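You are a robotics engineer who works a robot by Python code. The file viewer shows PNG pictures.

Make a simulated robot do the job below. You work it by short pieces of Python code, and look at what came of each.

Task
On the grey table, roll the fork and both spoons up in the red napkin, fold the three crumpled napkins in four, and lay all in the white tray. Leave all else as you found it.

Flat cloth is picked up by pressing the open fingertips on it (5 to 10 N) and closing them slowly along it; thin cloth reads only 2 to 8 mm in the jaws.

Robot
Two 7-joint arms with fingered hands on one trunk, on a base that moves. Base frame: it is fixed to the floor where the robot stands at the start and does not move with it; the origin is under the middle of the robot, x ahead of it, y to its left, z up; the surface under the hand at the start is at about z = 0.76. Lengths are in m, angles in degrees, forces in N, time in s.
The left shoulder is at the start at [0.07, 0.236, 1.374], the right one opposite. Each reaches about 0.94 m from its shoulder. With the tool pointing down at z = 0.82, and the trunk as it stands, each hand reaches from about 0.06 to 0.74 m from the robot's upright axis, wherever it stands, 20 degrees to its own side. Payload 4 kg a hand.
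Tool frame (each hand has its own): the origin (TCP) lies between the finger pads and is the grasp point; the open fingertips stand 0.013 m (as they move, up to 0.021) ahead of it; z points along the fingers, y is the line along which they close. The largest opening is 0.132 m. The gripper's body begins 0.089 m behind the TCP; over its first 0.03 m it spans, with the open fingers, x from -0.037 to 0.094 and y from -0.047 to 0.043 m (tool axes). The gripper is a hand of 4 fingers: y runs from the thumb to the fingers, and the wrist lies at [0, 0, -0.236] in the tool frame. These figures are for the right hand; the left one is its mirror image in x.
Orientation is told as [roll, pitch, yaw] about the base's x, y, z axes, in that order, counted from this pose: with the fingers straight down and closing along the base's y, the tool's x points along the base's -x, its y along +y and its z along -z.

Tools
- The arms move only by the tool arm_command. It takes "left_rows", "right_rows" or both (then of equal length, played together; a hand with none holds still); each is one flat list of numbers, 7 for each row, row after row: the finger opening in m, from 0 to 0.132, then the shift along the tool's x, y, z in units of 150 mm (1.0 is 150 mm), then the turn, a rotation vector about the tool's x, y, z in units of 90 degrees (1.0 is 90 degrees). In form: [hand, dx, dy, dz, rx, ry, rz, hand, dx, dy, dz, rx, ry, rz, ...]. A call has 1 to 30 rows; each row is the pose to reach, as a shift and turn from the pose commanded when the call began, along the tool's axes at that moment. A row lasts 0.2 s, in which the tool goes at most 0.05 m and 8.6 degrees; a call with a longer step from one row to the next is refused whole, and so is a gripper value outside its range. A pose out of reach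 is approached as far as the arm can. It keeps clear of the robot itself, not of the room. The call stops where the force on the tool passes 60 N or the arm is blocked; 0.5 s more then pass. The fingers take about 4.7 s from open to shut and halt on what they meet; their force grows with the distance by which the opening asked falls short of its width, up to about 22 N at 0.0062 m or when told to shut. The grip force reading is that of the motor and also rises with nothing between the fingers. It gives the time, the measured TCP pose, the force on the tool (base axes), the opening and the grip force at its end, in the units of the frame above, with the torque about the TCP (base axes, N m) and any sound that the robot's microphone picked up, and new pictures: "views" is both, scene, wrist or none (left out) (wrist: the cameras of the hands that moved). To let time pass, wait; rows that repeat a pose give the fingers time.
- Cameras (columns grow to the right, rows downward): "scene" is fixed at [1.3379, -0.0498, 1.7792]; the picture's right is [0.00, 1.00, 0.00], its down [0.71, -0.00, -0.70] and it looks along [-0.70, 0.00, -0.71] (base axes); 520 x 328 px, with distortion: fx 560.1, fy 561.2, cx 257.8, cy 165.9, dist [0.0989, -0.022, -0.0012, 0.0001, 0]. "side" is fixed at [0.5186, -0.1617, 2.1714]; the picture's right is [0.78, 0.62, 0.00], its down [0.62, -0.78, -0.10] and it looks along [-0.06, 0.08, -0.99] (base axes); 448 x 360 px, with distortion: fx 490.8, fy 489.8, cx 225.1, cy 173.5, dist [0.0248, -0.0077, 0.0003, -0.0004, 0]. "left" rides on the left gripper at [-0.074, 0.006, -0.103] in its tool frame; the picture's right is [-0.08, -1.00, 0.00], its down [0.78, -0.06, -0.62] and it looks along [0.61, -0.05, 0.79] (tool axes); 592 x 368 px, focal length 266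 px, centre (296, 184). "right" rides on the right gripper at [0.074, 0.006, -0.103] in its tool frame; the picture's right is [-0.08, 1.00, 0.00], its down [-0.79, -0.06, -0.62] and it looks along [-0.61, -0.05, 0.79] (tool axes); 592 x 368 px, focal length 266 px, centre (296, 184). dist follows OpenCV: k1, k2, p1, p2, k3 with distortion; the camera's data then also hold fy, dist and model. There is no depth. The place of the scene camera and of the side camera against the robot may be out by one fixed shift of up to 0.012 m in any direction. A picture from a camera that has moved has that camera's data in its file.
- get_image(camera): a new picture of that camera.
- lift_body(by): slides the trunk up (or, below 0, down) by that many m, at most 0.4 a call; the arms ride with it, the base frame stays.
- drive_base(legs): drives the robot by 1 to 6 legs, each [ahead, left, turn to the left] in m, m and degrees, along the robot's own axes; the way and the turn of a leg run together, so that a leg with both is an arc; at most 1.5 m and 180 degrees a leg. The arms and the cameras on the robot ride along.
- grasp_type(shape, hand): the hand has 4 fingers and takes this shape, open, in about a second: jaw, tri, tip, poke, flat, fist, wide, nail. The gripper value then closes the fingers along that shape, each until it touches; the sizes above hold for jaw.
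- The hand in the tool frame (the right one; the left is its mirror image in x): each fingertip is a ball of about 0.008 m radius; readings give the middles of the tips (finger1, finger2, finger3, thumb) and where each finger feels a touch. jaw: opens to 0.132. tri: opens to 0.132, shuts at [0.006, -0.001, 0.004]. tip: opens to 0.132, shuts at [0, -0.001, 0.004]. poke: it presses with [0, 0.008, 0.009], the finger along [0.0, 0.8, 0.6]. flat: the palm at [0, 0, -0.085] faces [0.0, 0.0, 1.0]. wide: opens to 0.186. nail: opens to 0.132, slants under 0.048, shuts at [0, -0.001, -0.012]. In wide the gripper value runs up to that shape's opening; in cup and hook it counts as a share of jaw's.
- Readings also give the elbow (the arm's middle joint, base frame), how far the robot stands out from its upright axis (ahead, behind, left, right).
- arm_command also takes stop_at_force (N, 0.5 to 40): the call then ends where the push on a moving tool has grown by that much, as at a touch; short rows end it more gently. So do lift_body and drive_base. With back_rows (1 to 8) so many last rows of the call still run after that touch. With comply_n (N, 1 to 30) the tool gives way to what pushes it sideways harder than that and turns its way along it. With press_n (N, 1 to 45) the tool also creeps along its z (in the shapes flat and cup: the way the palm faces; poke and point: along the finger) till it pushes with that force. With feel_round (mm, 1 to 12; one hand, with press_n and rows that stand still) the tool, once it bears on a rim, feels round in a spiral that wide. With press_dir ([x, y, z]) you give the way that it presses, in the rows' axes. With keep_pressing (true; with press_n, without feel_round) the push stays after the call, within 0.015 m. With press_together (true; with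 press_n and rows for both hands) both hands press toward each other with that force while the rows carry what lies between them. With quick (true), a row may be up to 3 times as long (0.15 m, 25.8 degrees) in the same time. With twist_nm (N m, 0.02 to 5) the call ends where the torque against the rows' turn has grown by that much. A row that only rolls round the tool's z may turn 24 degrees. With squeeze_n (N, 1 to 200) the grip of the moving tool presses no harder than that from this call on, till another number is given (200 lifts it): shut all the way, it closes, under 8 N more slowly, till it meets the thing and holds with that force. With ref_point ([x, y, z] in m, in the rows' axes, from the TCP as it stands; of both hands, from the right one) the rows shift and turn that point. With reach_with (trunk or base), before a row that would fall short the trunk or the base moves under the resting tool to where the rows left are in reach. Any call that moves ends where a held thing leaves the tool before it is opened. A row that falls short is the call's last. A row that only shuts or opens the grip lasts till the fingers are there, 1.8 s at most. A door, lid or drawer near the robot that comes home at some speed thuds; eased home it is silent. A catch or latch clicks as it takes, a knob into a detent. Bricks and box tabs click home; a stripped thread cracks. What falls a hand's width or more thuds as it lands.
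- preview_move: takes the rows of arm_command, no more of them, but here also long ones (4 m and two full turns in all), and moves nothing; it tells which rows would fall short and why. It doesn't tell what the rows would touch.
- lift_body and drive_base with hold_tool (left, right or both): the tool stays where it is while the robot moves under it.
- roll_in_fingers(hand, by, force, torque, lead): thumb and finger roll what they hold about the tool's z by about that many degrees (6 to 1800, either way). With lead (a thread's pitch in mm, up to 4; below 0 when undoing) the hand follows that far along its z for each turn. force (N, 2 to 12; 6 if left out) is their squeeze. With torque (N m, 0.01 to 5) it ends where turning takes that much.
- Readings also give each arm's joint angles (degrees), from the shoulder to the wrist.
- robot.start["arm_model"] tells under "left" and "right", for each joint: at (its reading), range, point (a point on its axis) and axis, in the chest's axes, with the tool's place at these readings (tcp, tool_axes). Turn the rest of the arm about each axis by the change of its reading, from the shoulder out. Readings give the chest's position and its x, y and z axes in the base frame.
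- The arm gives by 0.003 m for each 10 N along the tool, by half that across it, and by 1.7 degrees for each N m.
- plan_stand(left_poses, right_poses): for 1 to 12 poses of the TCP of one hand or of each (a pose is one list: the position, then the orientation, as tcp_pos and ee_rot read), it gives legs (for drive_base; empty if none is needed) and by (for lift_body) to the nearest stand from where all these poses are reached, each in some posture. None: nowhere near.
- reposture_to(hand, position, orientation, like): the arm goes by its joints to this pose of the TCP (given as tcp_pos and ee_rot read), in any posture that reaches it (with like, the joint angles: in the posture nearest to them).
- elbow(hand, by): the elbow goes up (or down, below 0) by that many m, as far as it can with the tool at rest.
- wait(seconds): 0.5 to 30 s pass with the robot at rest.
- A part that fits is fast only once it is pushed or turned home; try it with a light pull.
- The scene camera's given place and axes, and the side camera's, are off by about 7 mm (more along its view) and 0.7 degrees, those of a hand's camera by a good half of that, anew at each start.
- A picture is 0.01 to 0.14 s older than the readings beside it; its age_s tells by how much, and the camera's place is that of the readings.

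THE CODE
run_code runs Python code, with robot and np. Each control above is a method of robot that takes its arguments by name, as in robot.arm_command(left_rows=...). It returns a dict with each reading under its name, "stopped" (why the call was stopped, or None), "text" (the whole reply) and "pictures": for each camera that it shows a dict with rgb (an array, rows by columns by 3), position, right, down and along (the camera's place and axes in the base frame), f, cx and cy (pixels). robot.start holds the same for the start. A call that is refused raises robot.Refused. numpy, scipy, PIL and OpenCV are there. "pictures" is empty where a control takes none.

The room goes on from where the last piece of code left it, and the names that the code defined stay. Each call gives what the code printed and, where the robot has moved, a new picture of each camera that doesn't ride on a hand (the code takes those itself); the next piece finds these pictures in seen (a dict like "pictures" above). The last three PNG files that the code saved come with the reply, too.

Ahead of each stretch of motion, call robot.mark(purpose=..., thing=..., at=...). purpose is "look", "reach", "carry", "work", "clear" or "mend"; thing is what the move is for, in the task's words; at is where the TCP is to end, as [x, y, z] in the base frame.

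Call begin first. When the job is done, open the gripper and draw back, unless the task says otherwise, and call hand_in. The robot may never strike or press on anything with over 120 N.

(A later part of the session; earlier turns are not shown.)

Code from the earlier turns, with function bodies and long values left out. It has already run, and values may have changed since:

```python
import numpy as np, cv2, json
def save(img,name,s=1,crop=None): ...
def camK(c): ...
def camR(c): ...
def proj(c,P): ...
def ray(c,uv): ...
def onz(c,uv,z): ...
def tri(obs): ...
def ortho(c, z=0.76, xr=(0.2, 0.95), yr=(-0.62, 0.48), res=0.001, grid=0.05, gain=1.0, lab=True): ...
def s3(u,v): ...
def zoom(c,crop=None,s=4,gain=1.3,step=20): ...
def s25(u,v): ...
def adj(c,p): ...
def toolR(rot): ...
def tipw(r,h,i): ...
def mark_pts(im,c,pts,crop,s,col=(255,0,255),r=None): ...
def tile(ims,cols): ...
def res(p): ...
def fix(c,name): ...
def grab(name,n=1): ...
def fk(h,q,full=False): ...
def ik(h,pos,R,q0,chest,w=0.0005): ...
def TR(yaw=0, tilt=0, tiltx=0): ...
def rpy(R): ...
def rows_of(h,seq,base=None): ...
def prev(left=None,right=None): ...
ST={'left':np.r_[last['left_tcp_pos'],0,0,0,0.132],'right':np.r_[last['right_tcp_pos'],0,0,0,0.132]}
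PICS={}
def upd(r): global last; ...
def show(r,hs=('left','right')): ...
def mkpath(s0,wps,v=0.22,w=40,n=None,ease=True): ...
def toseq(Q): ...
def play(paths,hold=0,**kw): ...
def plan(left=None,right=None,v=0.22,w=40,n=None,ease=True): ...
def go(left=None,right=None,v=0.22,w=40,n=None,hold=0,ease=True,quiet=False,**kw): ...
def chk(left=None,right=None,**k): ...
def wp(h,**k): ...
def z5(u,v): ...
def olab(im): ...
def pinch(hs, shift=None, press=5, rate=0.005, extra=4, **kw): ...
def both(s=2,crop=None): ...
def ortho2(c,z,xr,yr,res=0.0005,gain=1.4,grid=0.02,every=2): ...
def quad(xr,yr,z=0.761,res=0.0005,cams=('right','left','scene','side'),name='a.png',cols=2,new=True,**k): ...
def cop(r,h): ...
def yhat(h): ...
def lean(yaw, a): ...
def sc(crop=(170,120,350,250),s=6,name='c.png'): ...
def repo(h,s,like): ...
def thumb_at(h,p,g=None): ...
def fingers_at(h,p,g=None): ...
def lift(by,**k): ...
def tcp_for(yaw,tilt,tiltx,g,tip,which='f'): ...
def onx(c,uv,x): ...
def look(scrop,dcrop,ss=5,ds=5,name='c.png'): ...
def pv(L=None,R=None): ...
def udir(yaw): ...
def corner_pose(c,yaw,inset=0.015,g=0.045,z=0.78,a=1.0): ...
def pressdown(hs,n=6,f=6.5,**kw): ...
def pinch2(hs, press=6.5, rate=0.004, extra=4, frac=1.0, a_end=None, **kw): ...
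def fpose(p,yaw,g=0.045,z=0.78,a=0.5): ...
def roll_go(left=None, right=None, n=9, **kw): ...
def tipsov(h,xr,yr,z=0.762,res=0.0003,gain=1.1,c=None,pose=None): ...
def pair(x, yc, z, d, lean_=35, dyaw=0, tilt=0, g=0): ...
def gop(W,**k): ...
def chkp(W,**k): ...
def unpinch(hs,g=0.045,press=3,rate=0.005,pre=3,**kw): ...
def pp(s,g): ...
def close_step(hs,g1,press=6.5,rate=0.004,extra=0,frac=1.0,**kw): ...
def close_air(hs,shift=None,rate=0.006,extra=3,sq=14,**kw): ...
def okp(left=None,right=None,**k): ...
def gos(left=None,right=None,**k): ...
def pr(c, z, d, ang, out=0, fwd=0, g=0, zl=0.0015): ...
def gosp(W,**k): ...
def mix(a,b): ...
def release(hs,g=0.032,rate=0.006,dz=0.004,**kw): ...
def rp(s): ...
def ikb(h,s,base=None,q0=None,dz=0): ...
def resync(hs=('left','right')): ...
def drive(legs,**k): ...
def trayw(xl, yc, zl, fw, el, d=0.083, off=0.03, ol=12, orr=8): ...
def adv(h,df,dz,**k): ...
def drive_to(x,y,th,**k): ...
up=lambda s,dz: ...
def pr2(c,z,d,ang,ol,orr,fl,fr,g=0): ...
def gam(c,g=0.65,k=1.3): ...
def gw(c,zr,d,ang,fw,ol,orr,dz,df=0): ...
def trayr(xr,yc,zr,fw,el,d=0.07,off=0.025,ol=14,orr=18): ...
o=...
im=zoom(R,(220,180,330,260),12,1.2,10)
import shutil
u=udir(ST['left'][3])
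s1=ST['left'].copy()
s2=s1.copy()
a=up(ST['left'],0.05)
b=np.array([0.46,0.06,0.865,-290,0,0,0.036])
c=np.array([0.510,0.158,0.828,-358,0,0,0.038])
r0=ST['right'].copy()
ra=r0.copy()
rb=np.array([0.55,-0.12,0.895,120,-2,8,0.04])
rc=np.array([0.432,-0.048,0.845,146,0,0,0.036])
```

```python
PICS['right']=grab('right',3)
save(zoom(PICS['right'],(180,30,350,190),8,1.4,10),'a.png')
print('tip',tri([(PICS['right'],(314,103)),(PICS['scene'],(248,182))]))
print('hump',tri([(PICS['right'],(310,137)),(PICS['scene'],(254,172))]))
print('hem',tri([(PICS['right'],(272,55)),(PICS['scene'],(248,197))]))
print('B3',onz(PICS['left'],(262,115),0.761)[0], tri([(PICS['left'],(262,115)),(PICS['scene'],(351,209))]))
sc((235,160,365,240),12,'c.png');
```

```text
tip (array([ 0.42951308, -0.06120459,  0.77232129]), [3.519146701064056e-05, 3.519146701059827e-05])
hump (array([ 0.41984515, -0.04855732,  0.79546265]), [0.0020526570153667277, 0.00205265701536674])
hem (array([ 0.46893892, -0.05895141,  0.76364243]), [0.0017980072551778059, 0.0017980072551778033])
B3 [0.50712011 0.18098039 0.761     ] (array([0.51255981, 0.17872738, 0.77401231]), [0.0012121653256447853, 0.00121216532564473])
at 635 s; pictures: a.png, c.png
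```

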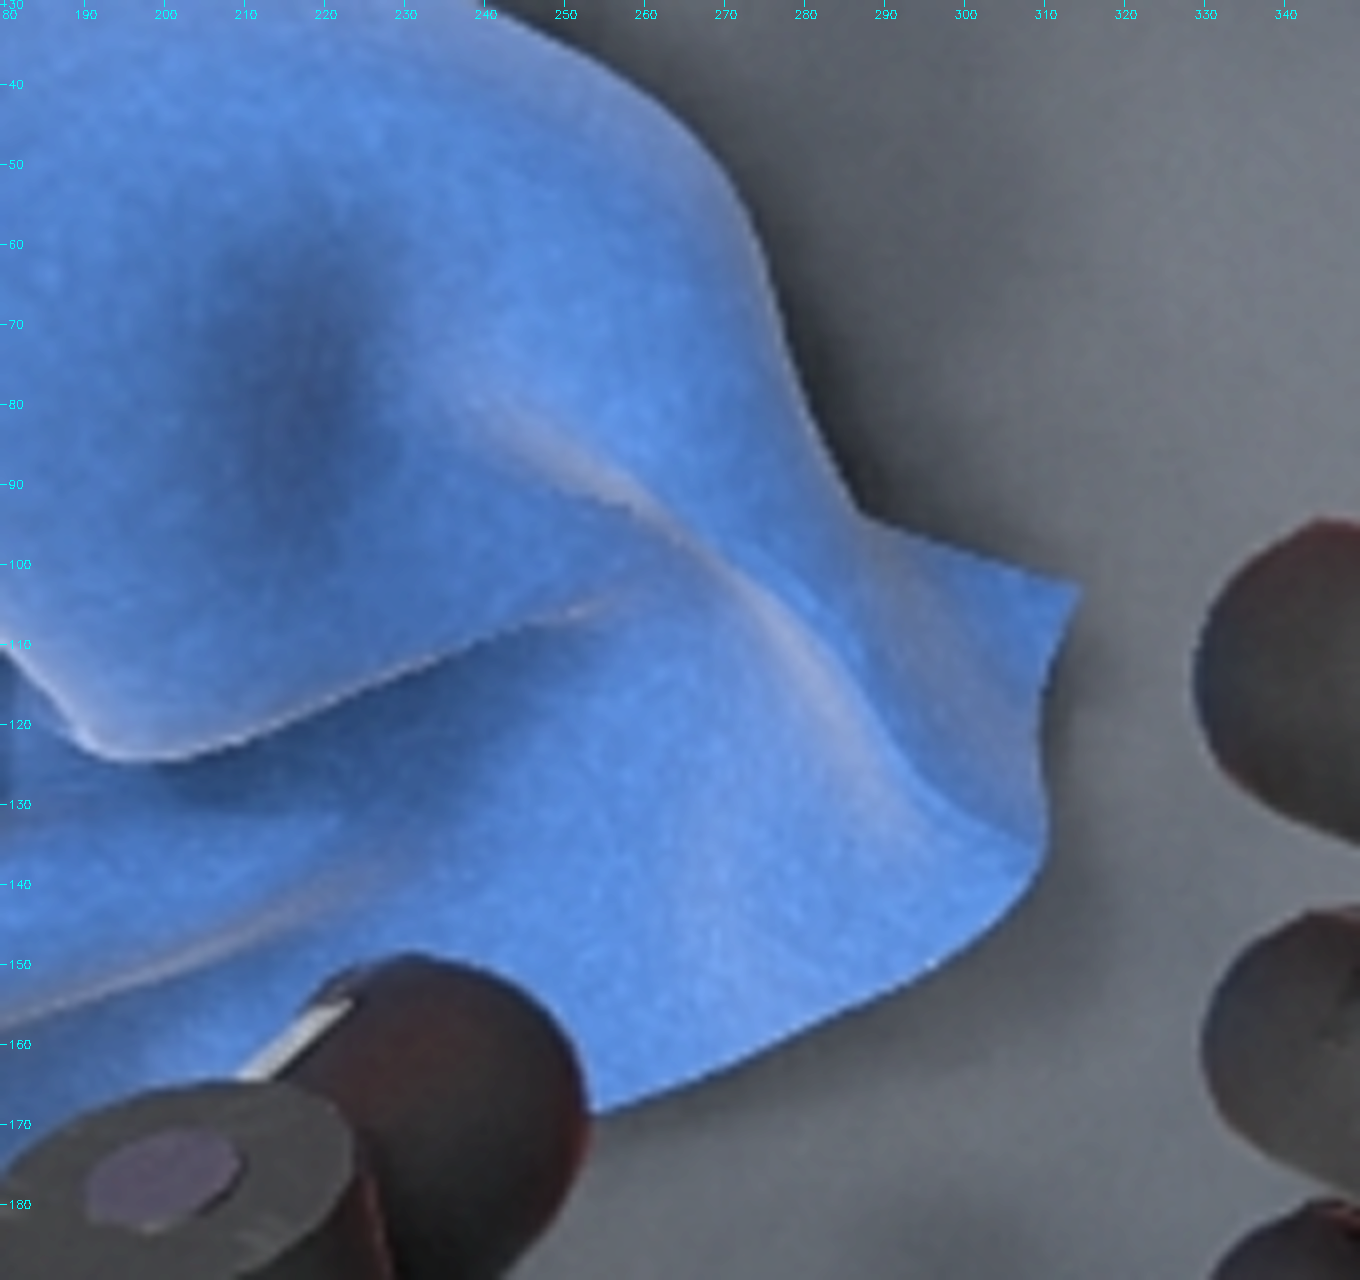

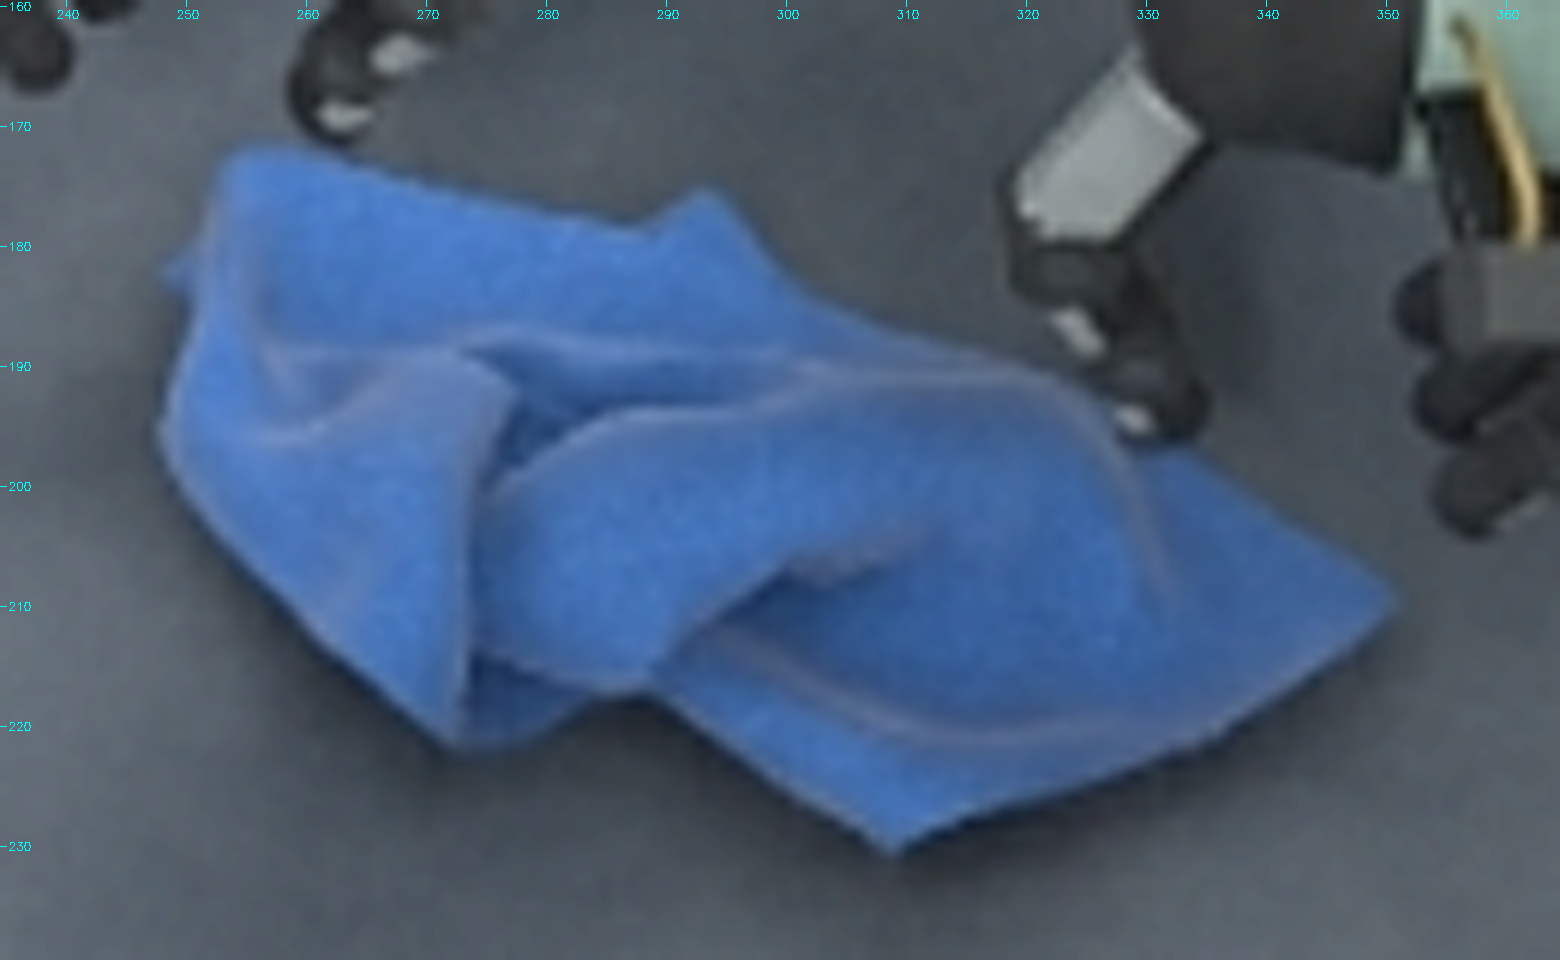

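```python
PICS['left']=grab('left',4)
SL=fpose((0.5075,0.171),-362,0.031,0.782)
SR=fpose((0.4245,-0.0635),153,0.026,0.780)
a=tipsov('left',(0.42,0.59),(0.04,0.21),pose=SL,res=0.0002)
b=tipsov('right',(0.37,0.54),(-0.11,0.06),pose=SR,res=0.0002)
save(np.hstack([b,a]),'a.png')
im=PICS['left']['rgb'][10:210,240:520].astype(float)[...,2]
im=cv2.GaussianBlur(im,(0,0),1.2); lo,hi=np.percentile(im[80:130,50:200],[2,99]); o=np.clip((im-lo)/(hi-lo)*255,0,255).astype(np.uint8)
save(cv2.resize(np.dstack([o]*3),None,fx=4,fy=4),'b.png'); print(SL,SR)
```

```text
Traceback (most recent call last):
  File "code238", line 6, in <module>
    save(np.hstack([b,a]),'a.png')
         ~~~~~~~~~^^^^^^^
ValueError: all the input array dimensions except for the concatenation axis must match exactly, but along dimension 0, the array at index 0 has size 851 and the array at index 1 has size 850
at 635 s; pictures: none, as the robot has not moved
```

```python
save(tile([b,a],2),'a.png')
im=PICS['left']['rgb'][10:210,240:520].astype(float)[...,2]
im=cv2.GaussianBlur(im,(0,0),1.2); lo,hi=np.percentile(im[80:130,50:200],[2,99]); o=np.clip((im-lo)/(hi-lo)*255,0,255).astype(np.uint8)
save(cv2.resize(np.dstack([o]*3),None,fx=4,fy=4),'b.png'); print(SL,SR)
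```

```text
[ 5.06678339e-01  1.47471605e-01  7.82000000e-01 -3.62000000e+02
 -1.74497484e-02  4.99695414e-01  3.10000000e-02] [ 4.34053535e-01 -4.47508455e-02  7.80000000e-01  1.53000000e+02
  2.26995250e-01 -4.45503262e-01  2.60000000e-02]
at 635 s; pictures: a.png, b.png
```

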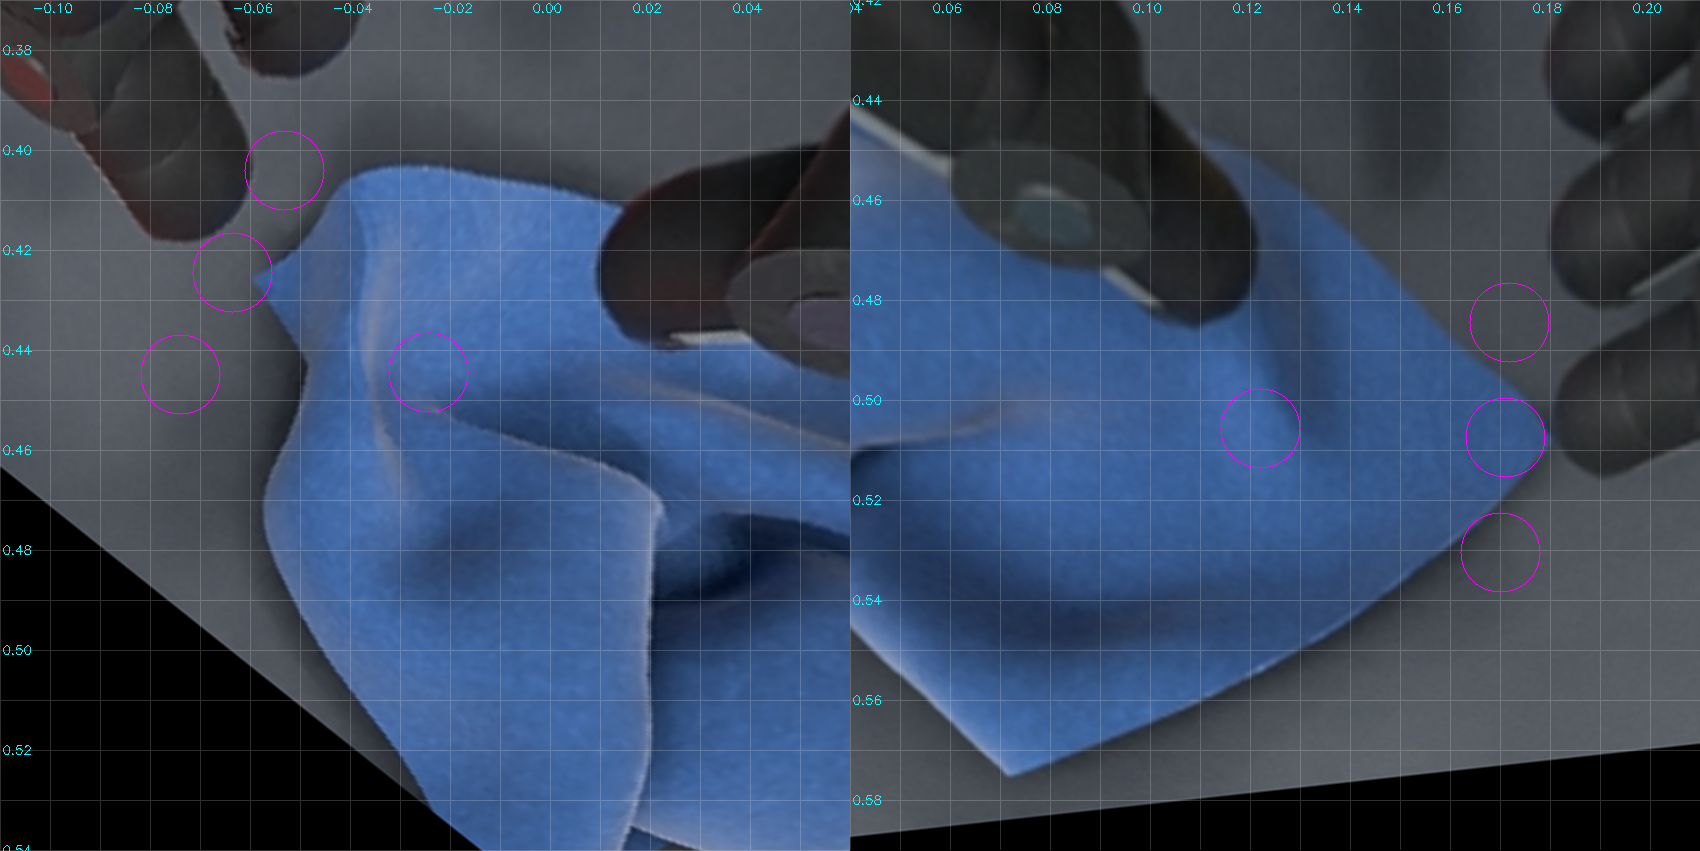

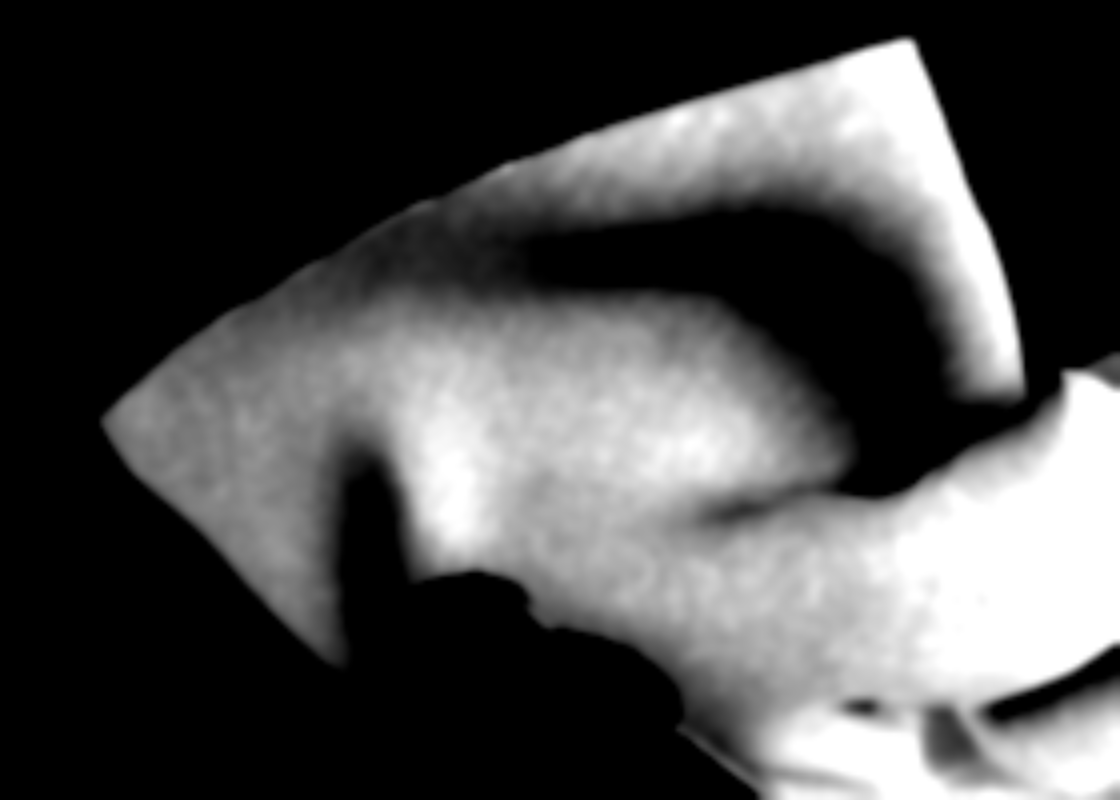

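```python
SL=fpose((0.5075,0.172),-362,0.029,0.782)
SR=fpose((0.4255,-0.061),153,0.026,0.780)
robot.mark(purpose='reach',thing='blue napkin corners',at=list(SL[:3]))
gos([up(SL,0.02),SL],[up(SR,0.022),SR],v=0.1)
robot.mark(purpose='work',thing='blue napkin corners (pinch)',at=list(SL[:3]))
hs=['left','right']
pressdown(hs,5,7)
PICS['left']=grab('left');PICS['right']=grab('right'); both(2,(150,40,450,280))
```

```text
t 636.9 stopped: None
  left [0.5071, 0.1492, 0.7818] [0.4, 0.0, -1.5] F [-0.5, -1.5, 0.5] w 0.029 gf 0.0 q [86.5, 43.8, -124.5, 109.9, -55.8, -14.7, -112.9]
  right [0.4348, -0.0432, 0.7806] [0.5, 0.2, 152.8] F [-0.1, 0.6, 0.3] w 0.0264 gf 0.1 q [80.7, -0.8, -117.3, 96.8, -64.5, -12.5, -61.7]
   {"left joints allow a turn about the tool's z of": [60.0, -290.0], "right joints allow a turn about the tool's z of": [240.0, -130.0]}
t 638.4 stopped: None
  left [0.5066, 0.1486, 0.7751] [0.6, 0.0, -2.1] F [-0.7, -1.5, 5.4] w 0.0293 gf 0.1 q [85.6, 43.2, -124.7, 108.8, -55.1, -14.9, -113.9]
  right [0.4353, -0.0426, 0.7735] [0.3, 0.2, 153.3] F [-0.1, 1.5, 7.9] w 0.0261 gf 0.1 q [80.0, -1.0, -117.9, 95.7, -63.6, -12.8, -63.1]
   {'left_mean force': [-0.38, -1.4, 3.34], 'right_mean force': [-0.04, 1.1, 3.96], "left joints allow a turn about the tool's z of": [60.0, -290.0], "right joints allow a turn about the tool's z of": [240.0, -120.0]}
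at 638 s; pictures: scene, side, a.png
```

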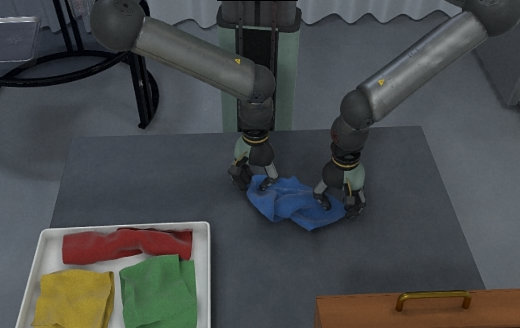

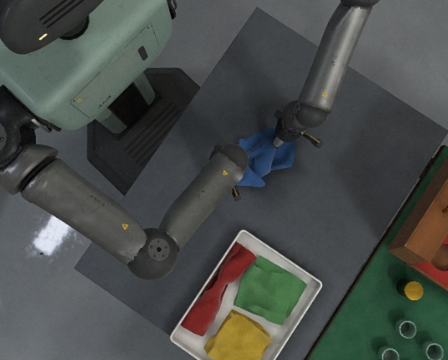

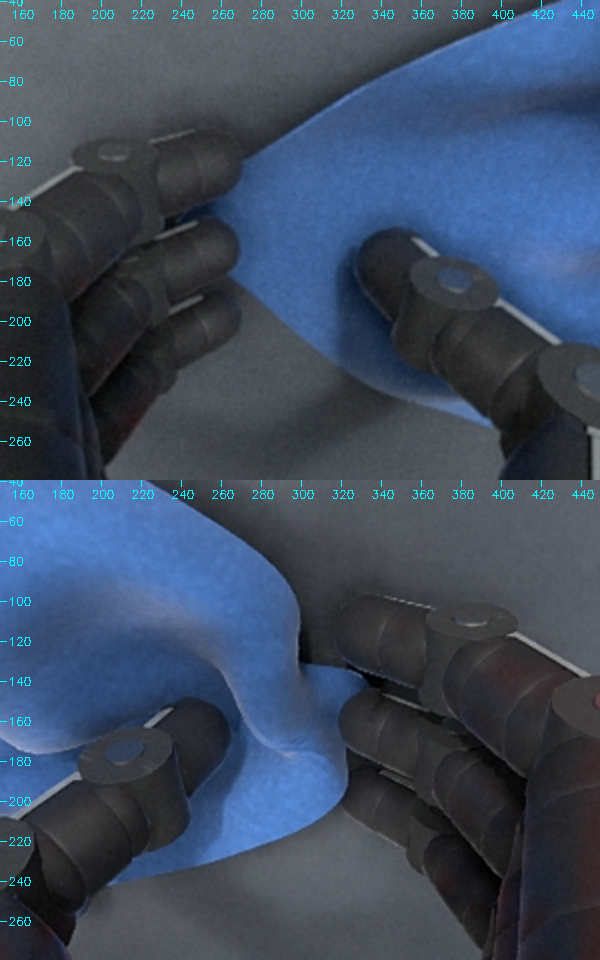

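```python
close_step(hs,0,press=7,extra=4)
PICS['left']=grab('left');PICS['right']=grab('right'); both(3,(150,40,450,280))
```

```text
left z 0.7733 w 0.0066 gf 11.9 F [-0.6  0.3  6.5] Fy_tool 0.3 cop [-0.006  0.047] touch [] tipz [0.0033, 0.0037, 0.0015, 0.0003]
right z 0.772 w 0.0067 gf 11.6 F [-1.  -1.1  7.7] Fy_tool 1.4 cop [0.014 0.023] touch [] tipz [0.0033, 0.0036, 0.0027, -0.0005]
None []
at 641 s; pictures: scene, side, a.png
```

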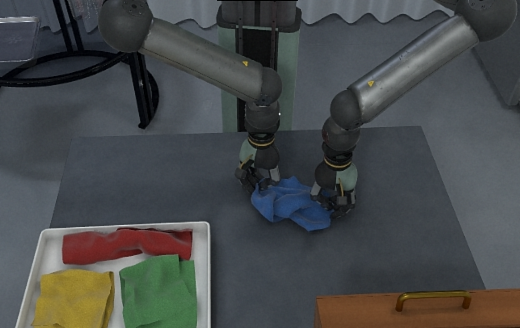

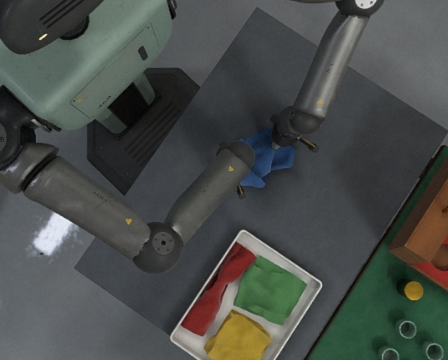

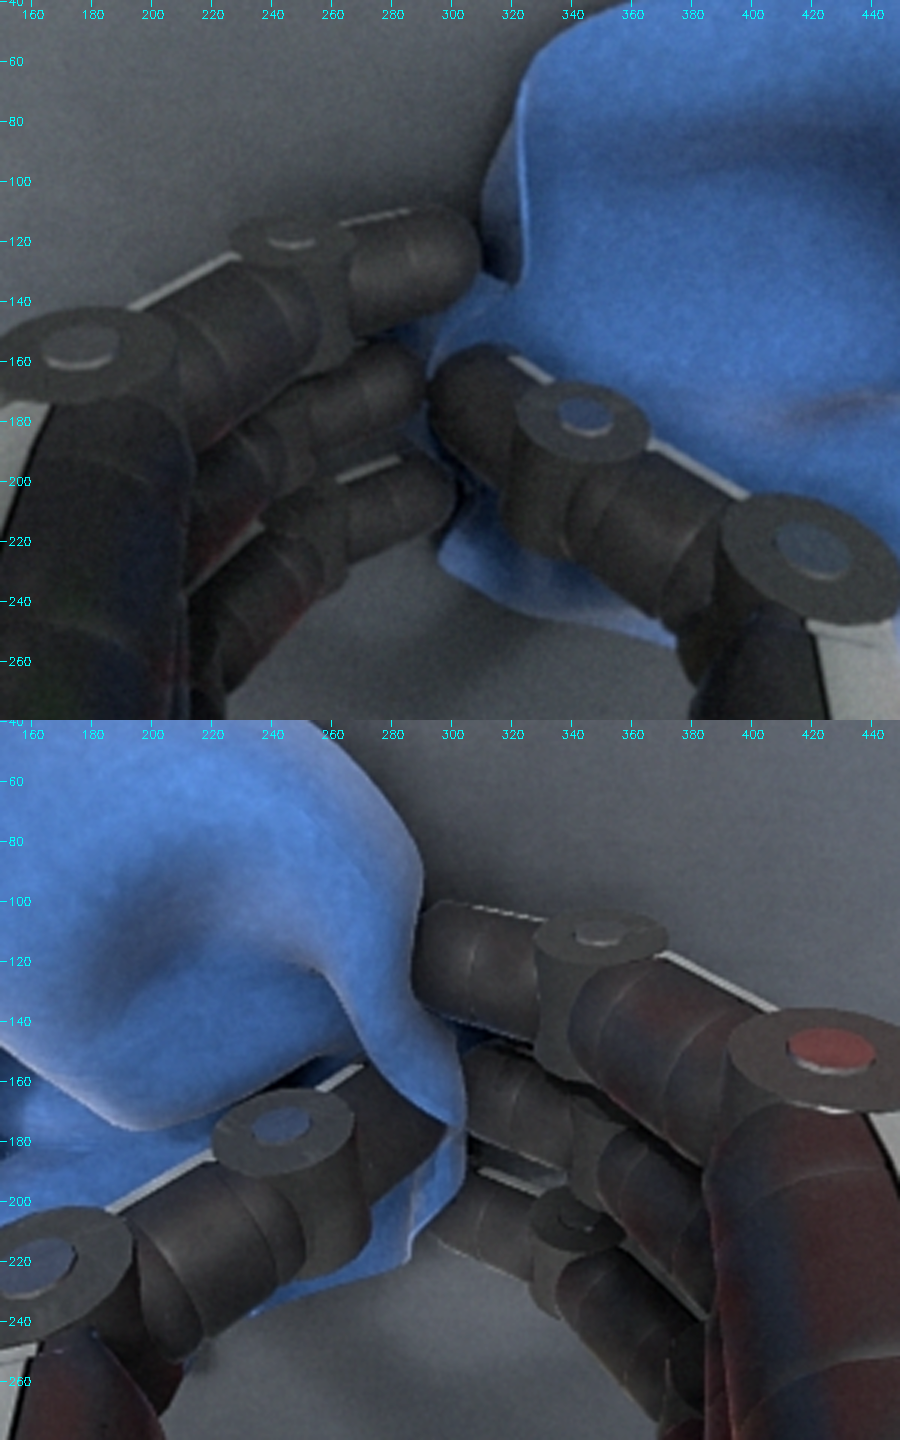

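```python
robot.mark(purpose='work',thing='blue napkin (lift and shake out)',at=[0.53,0.14,0.87])
print(ST)
l1=wp('left',z=0.80); r1=wp('right',z=0.799)
l2=wp('left',x=0.515,y=0.138,z=0.865,yaw=-345,tilt=0,tiltx=-5); r2=wp('right',x=0.465,y=-0.032,z=0.863,yaw=146,tilt=0,tiltx=5)
gos([l1,l2],[r1,r2],v=0.12)
PICS['left']=grab('left');PICS['right']=grab('right'); both(2)
sc((200,110,400,260),6,'c.png');
```

```text
{'left': array([ 5.06700000e-01,  1.34300000e-01,  7.73300000e-01, -3.62000000e+02,
       -3.48994967e-02,  9.99390827e-01,  0.00000000e+00]), 'right': array([ 4.40900000e-01, -3.17000000e-02,  7.72000000e-01,  1.53000000e+02,
        3.63192400e-01, -7.12805219e-01,  0.00000000e+00])}
t 643.3 stopped: None
  left [0.5148, 0.1388, 0.8622] [-5.0, 1.4, 14.9] F [-0.3, -1.5, 0.2] w 0.0022 gf 12.8 q [93.0, 51.5, -117.3, 117.7, -61.9, -7.9, -96.0]
  right [0.4653, -0.0321, 0.8609] [-4.1, -2.9, 146.3] F [-0.3, 0.8, -0.3] w 0.0016 gf 11.9 q [86.9, 5.2, -108.4, 102.2, -67.3, -7.0, -56.5]
   {"left joints allow a turn about the tool's z of": [80.0, -270.0], "right joints allow a turn about the tool's z of": [230.0, -140.0]}
at 643 s; pictures: scene, side, a.png, c.png
```

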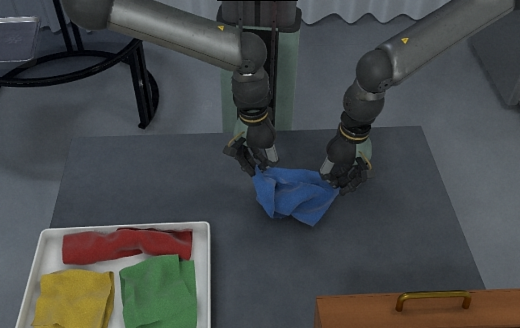

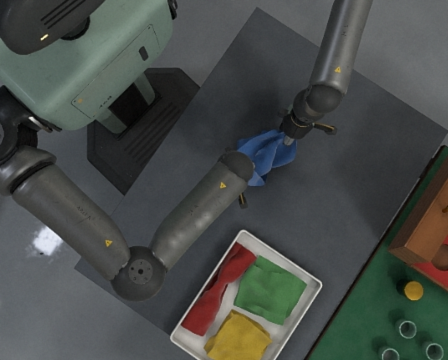

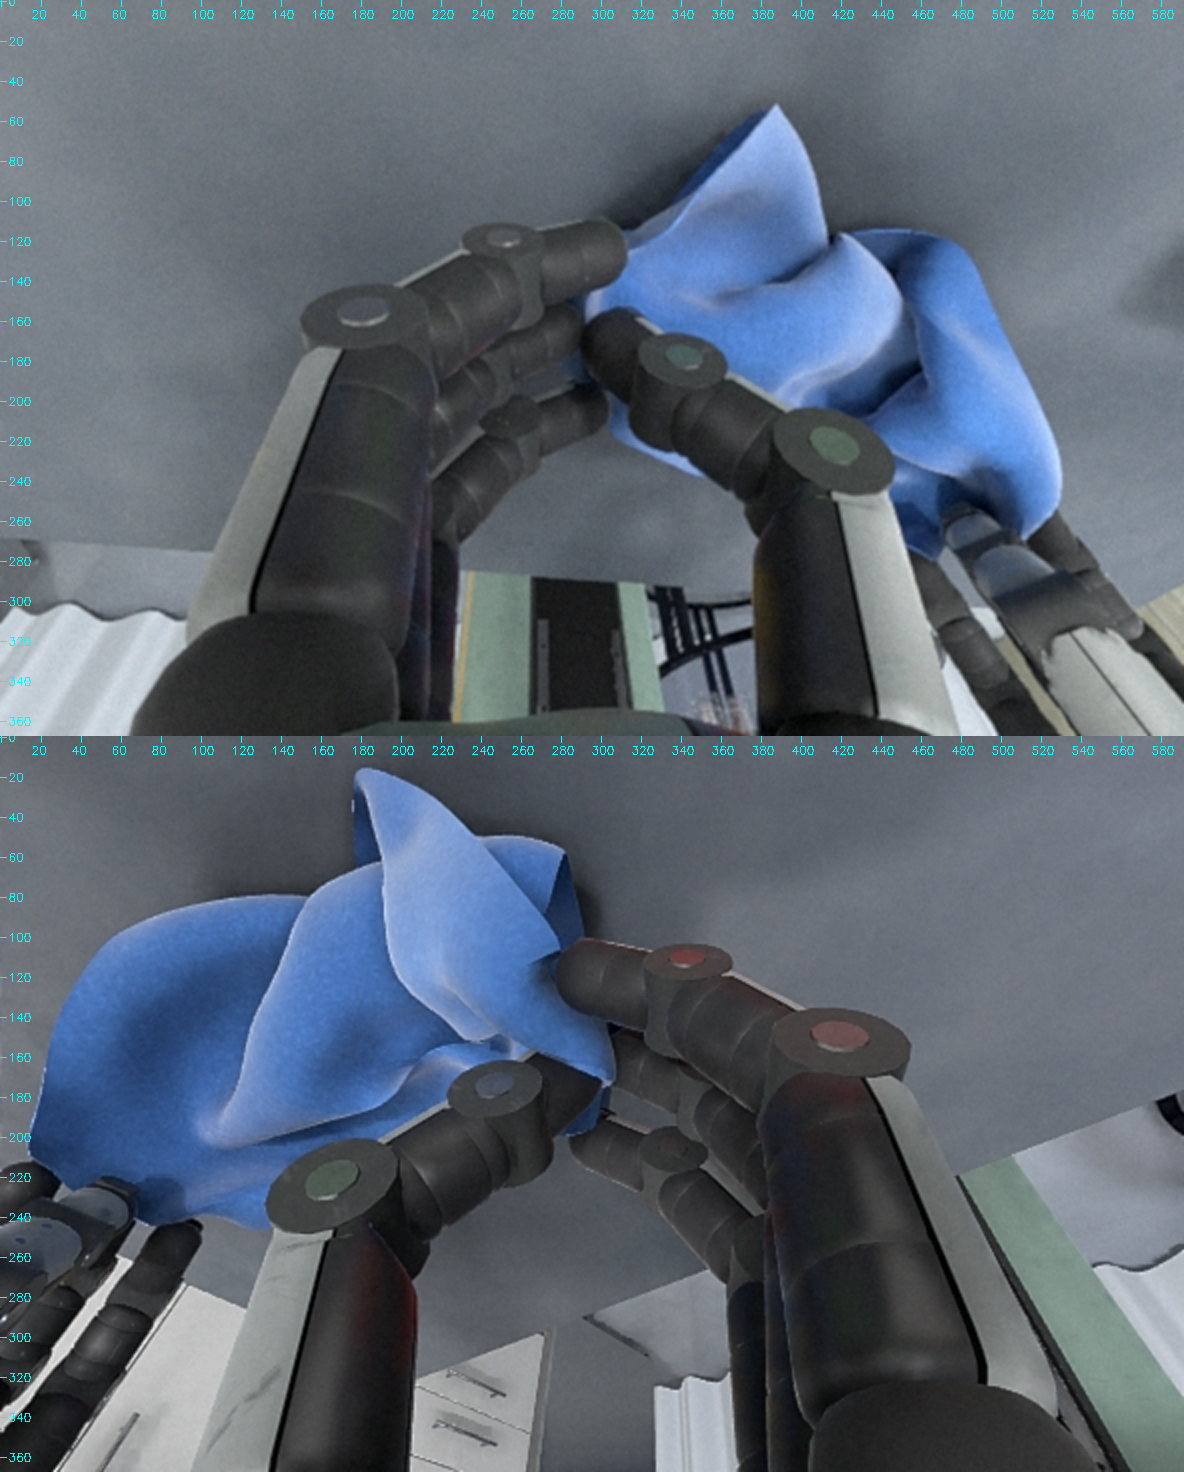

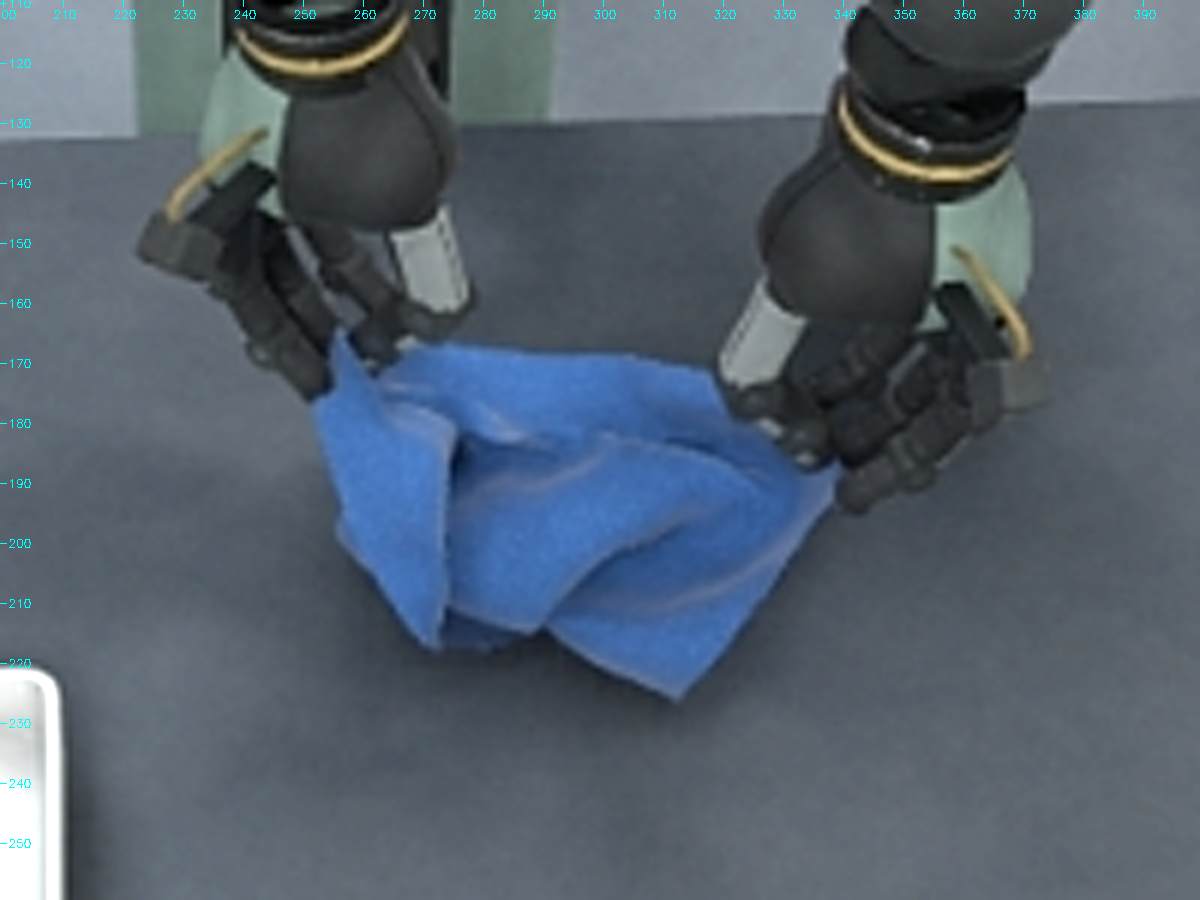

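```python
def pr3(c,z,d,out,sl,sr,ang=90,fwd=0,g=0):
    L,R=pr(c,z,d,ang,out,fwd,g); L[3]-=sl; R[3]+=sr; return [L,R]
robot.mark(purpose='work',thing='blue napkin (lift and shake out)',at=[0.62,0.17,1.07])
W=[pr3((0.51,0.058),0.94,0.182,15,62,50,ang=80),pr3((0.55,0.068),1.02,0.186,26,48,42,ang=86),pr3((0.62,0.075),1.075,0.19,33,38,36,ang=90)]
gosp(W,v=0.13)
PICS['left']=grab('left');PICS['right']=grab('right'); both(2)
sc((200,90,420,280),6,'c.png');
```

```text
t 646.3 stopped: None
  left [0.6206, 0.1705, 1.0767] [-21.8, 25.3, 47.1] F [-0.3, -1.7, 0.2] w 0.0019 gf 12.3 q [107.5, 66.3, -102.8, 100.7, -67.8, 31.4, -80.2]
  right [0.6201, -0.0209, 1.0754] [-21.1, -26.2, 131.0] F [0.5, 1.2, 0.4] w 0.0 gf 12.3 q [95.9, 20.3, -89.5, 87.9, -61.9, 19.7, -57.8]
   {"left joints allow a turn about the tool's z of": [90.0, -250.0], "right joints allow a turn about the tool's z of": [240.0, -150.0]}
at 647 s; pictures: scene, side, a.png, c.png
```

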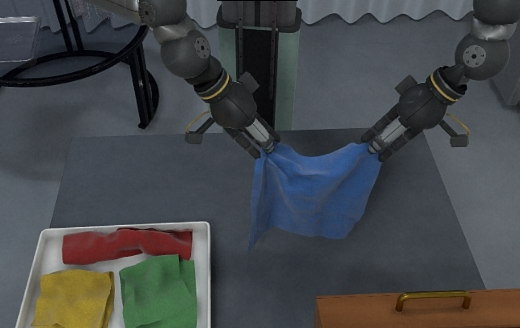

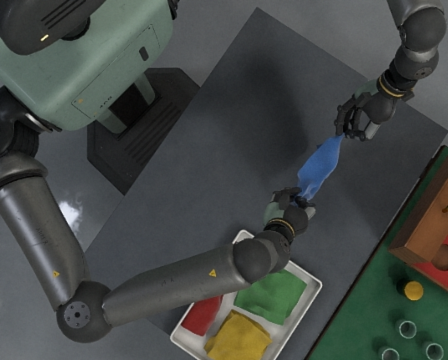

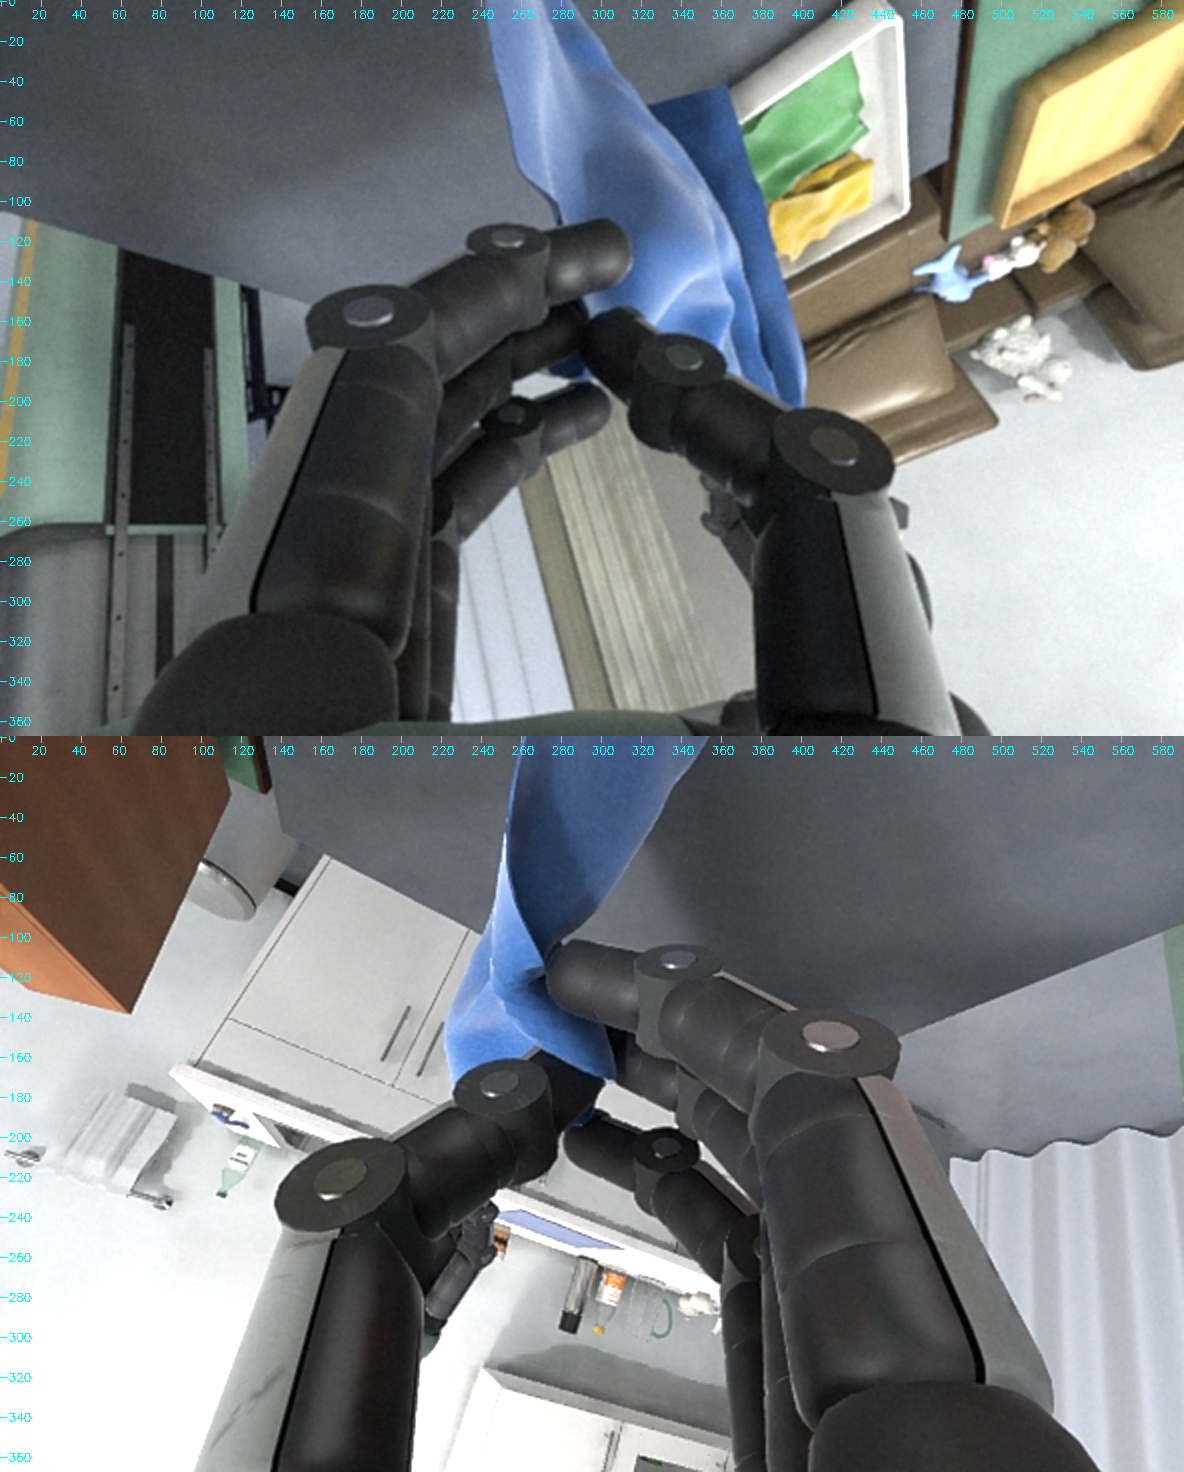

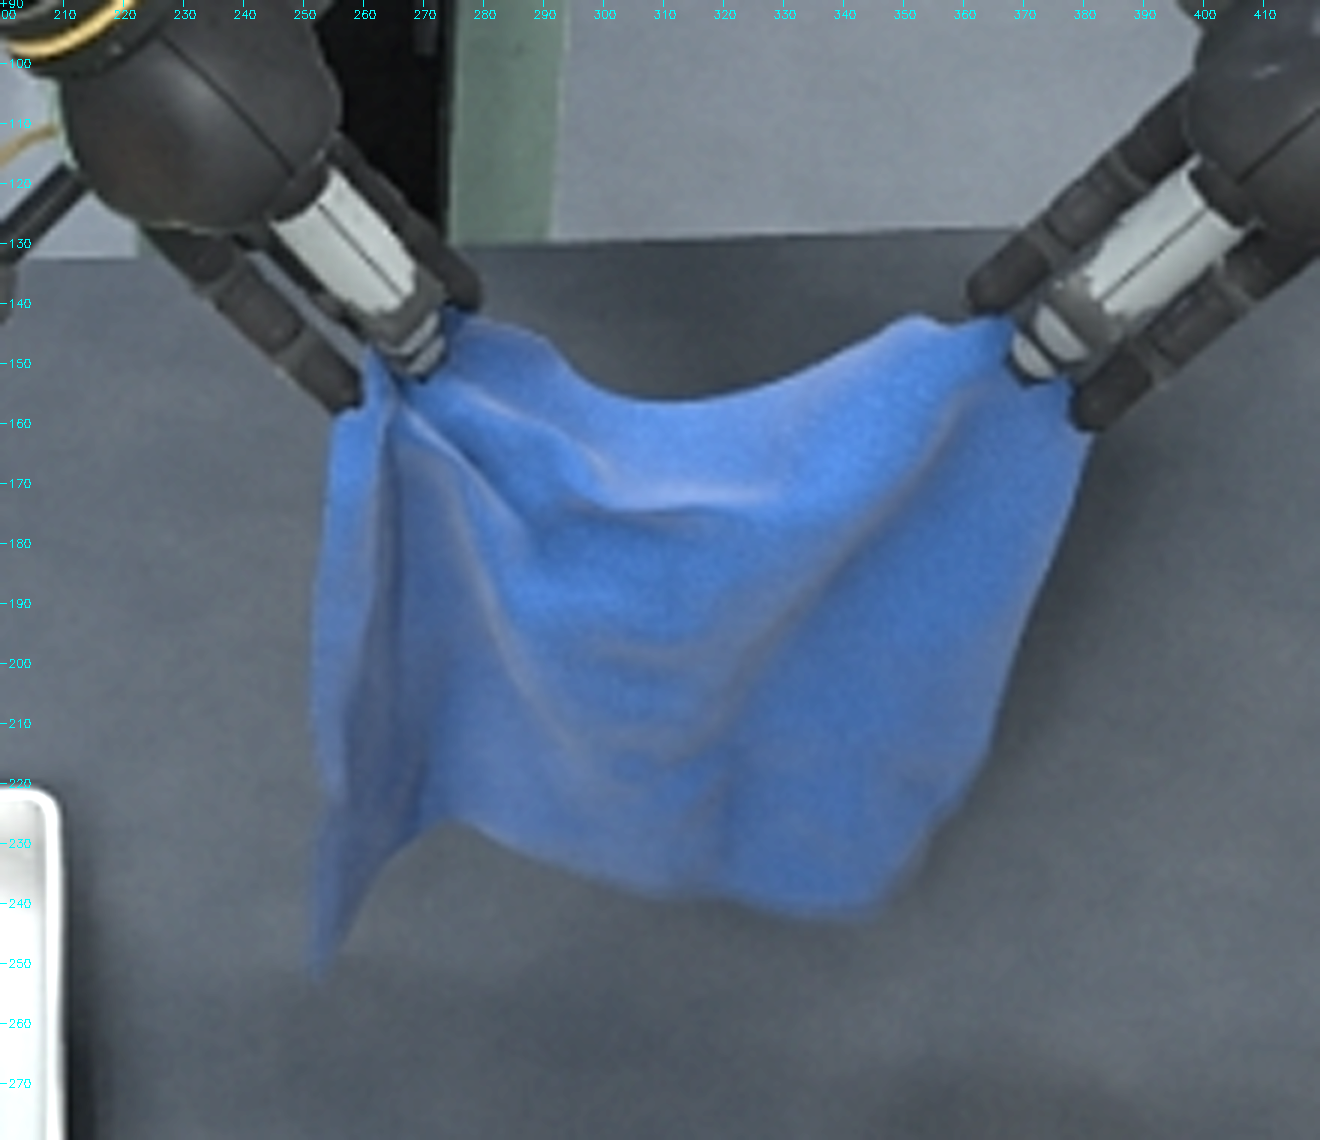

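```python
for p in [(0.62,0.20,1.05),(0.62,0.21,0.81),(0.58,0.2,0.81),(0.62,0.075,0.80),(0.62,-0.04,0.81)]:
    print(p,proj(PICS['scene'],np.array(p)))
print(tri([(PICS['scene'],(252,253)),(PICS['left'],(363,43))]))
look((235,190,385,270),(280,115,360,215),7,8)
```

```text
(0.62, 0.2, 1.05) [[389.92492983 157.57189186]]
(0.62, 0.21, 0.81) [[374.37918639 237.6647082 ]]
(0.58, 0.2, 0.81) [[367.07352948 222.67776428]]
(0.62, 0.075, 0.8) [[310.24459801 239.71515605]]
(0.62, -0.04, 0.81) [[256.54993719 236.32958742]]
(array([ 0.69429739, -0.0461083 ,  0.84612819]), [0.005670619352193957, 0.005670619352193806])
at 649 s; pictures: c.png
```

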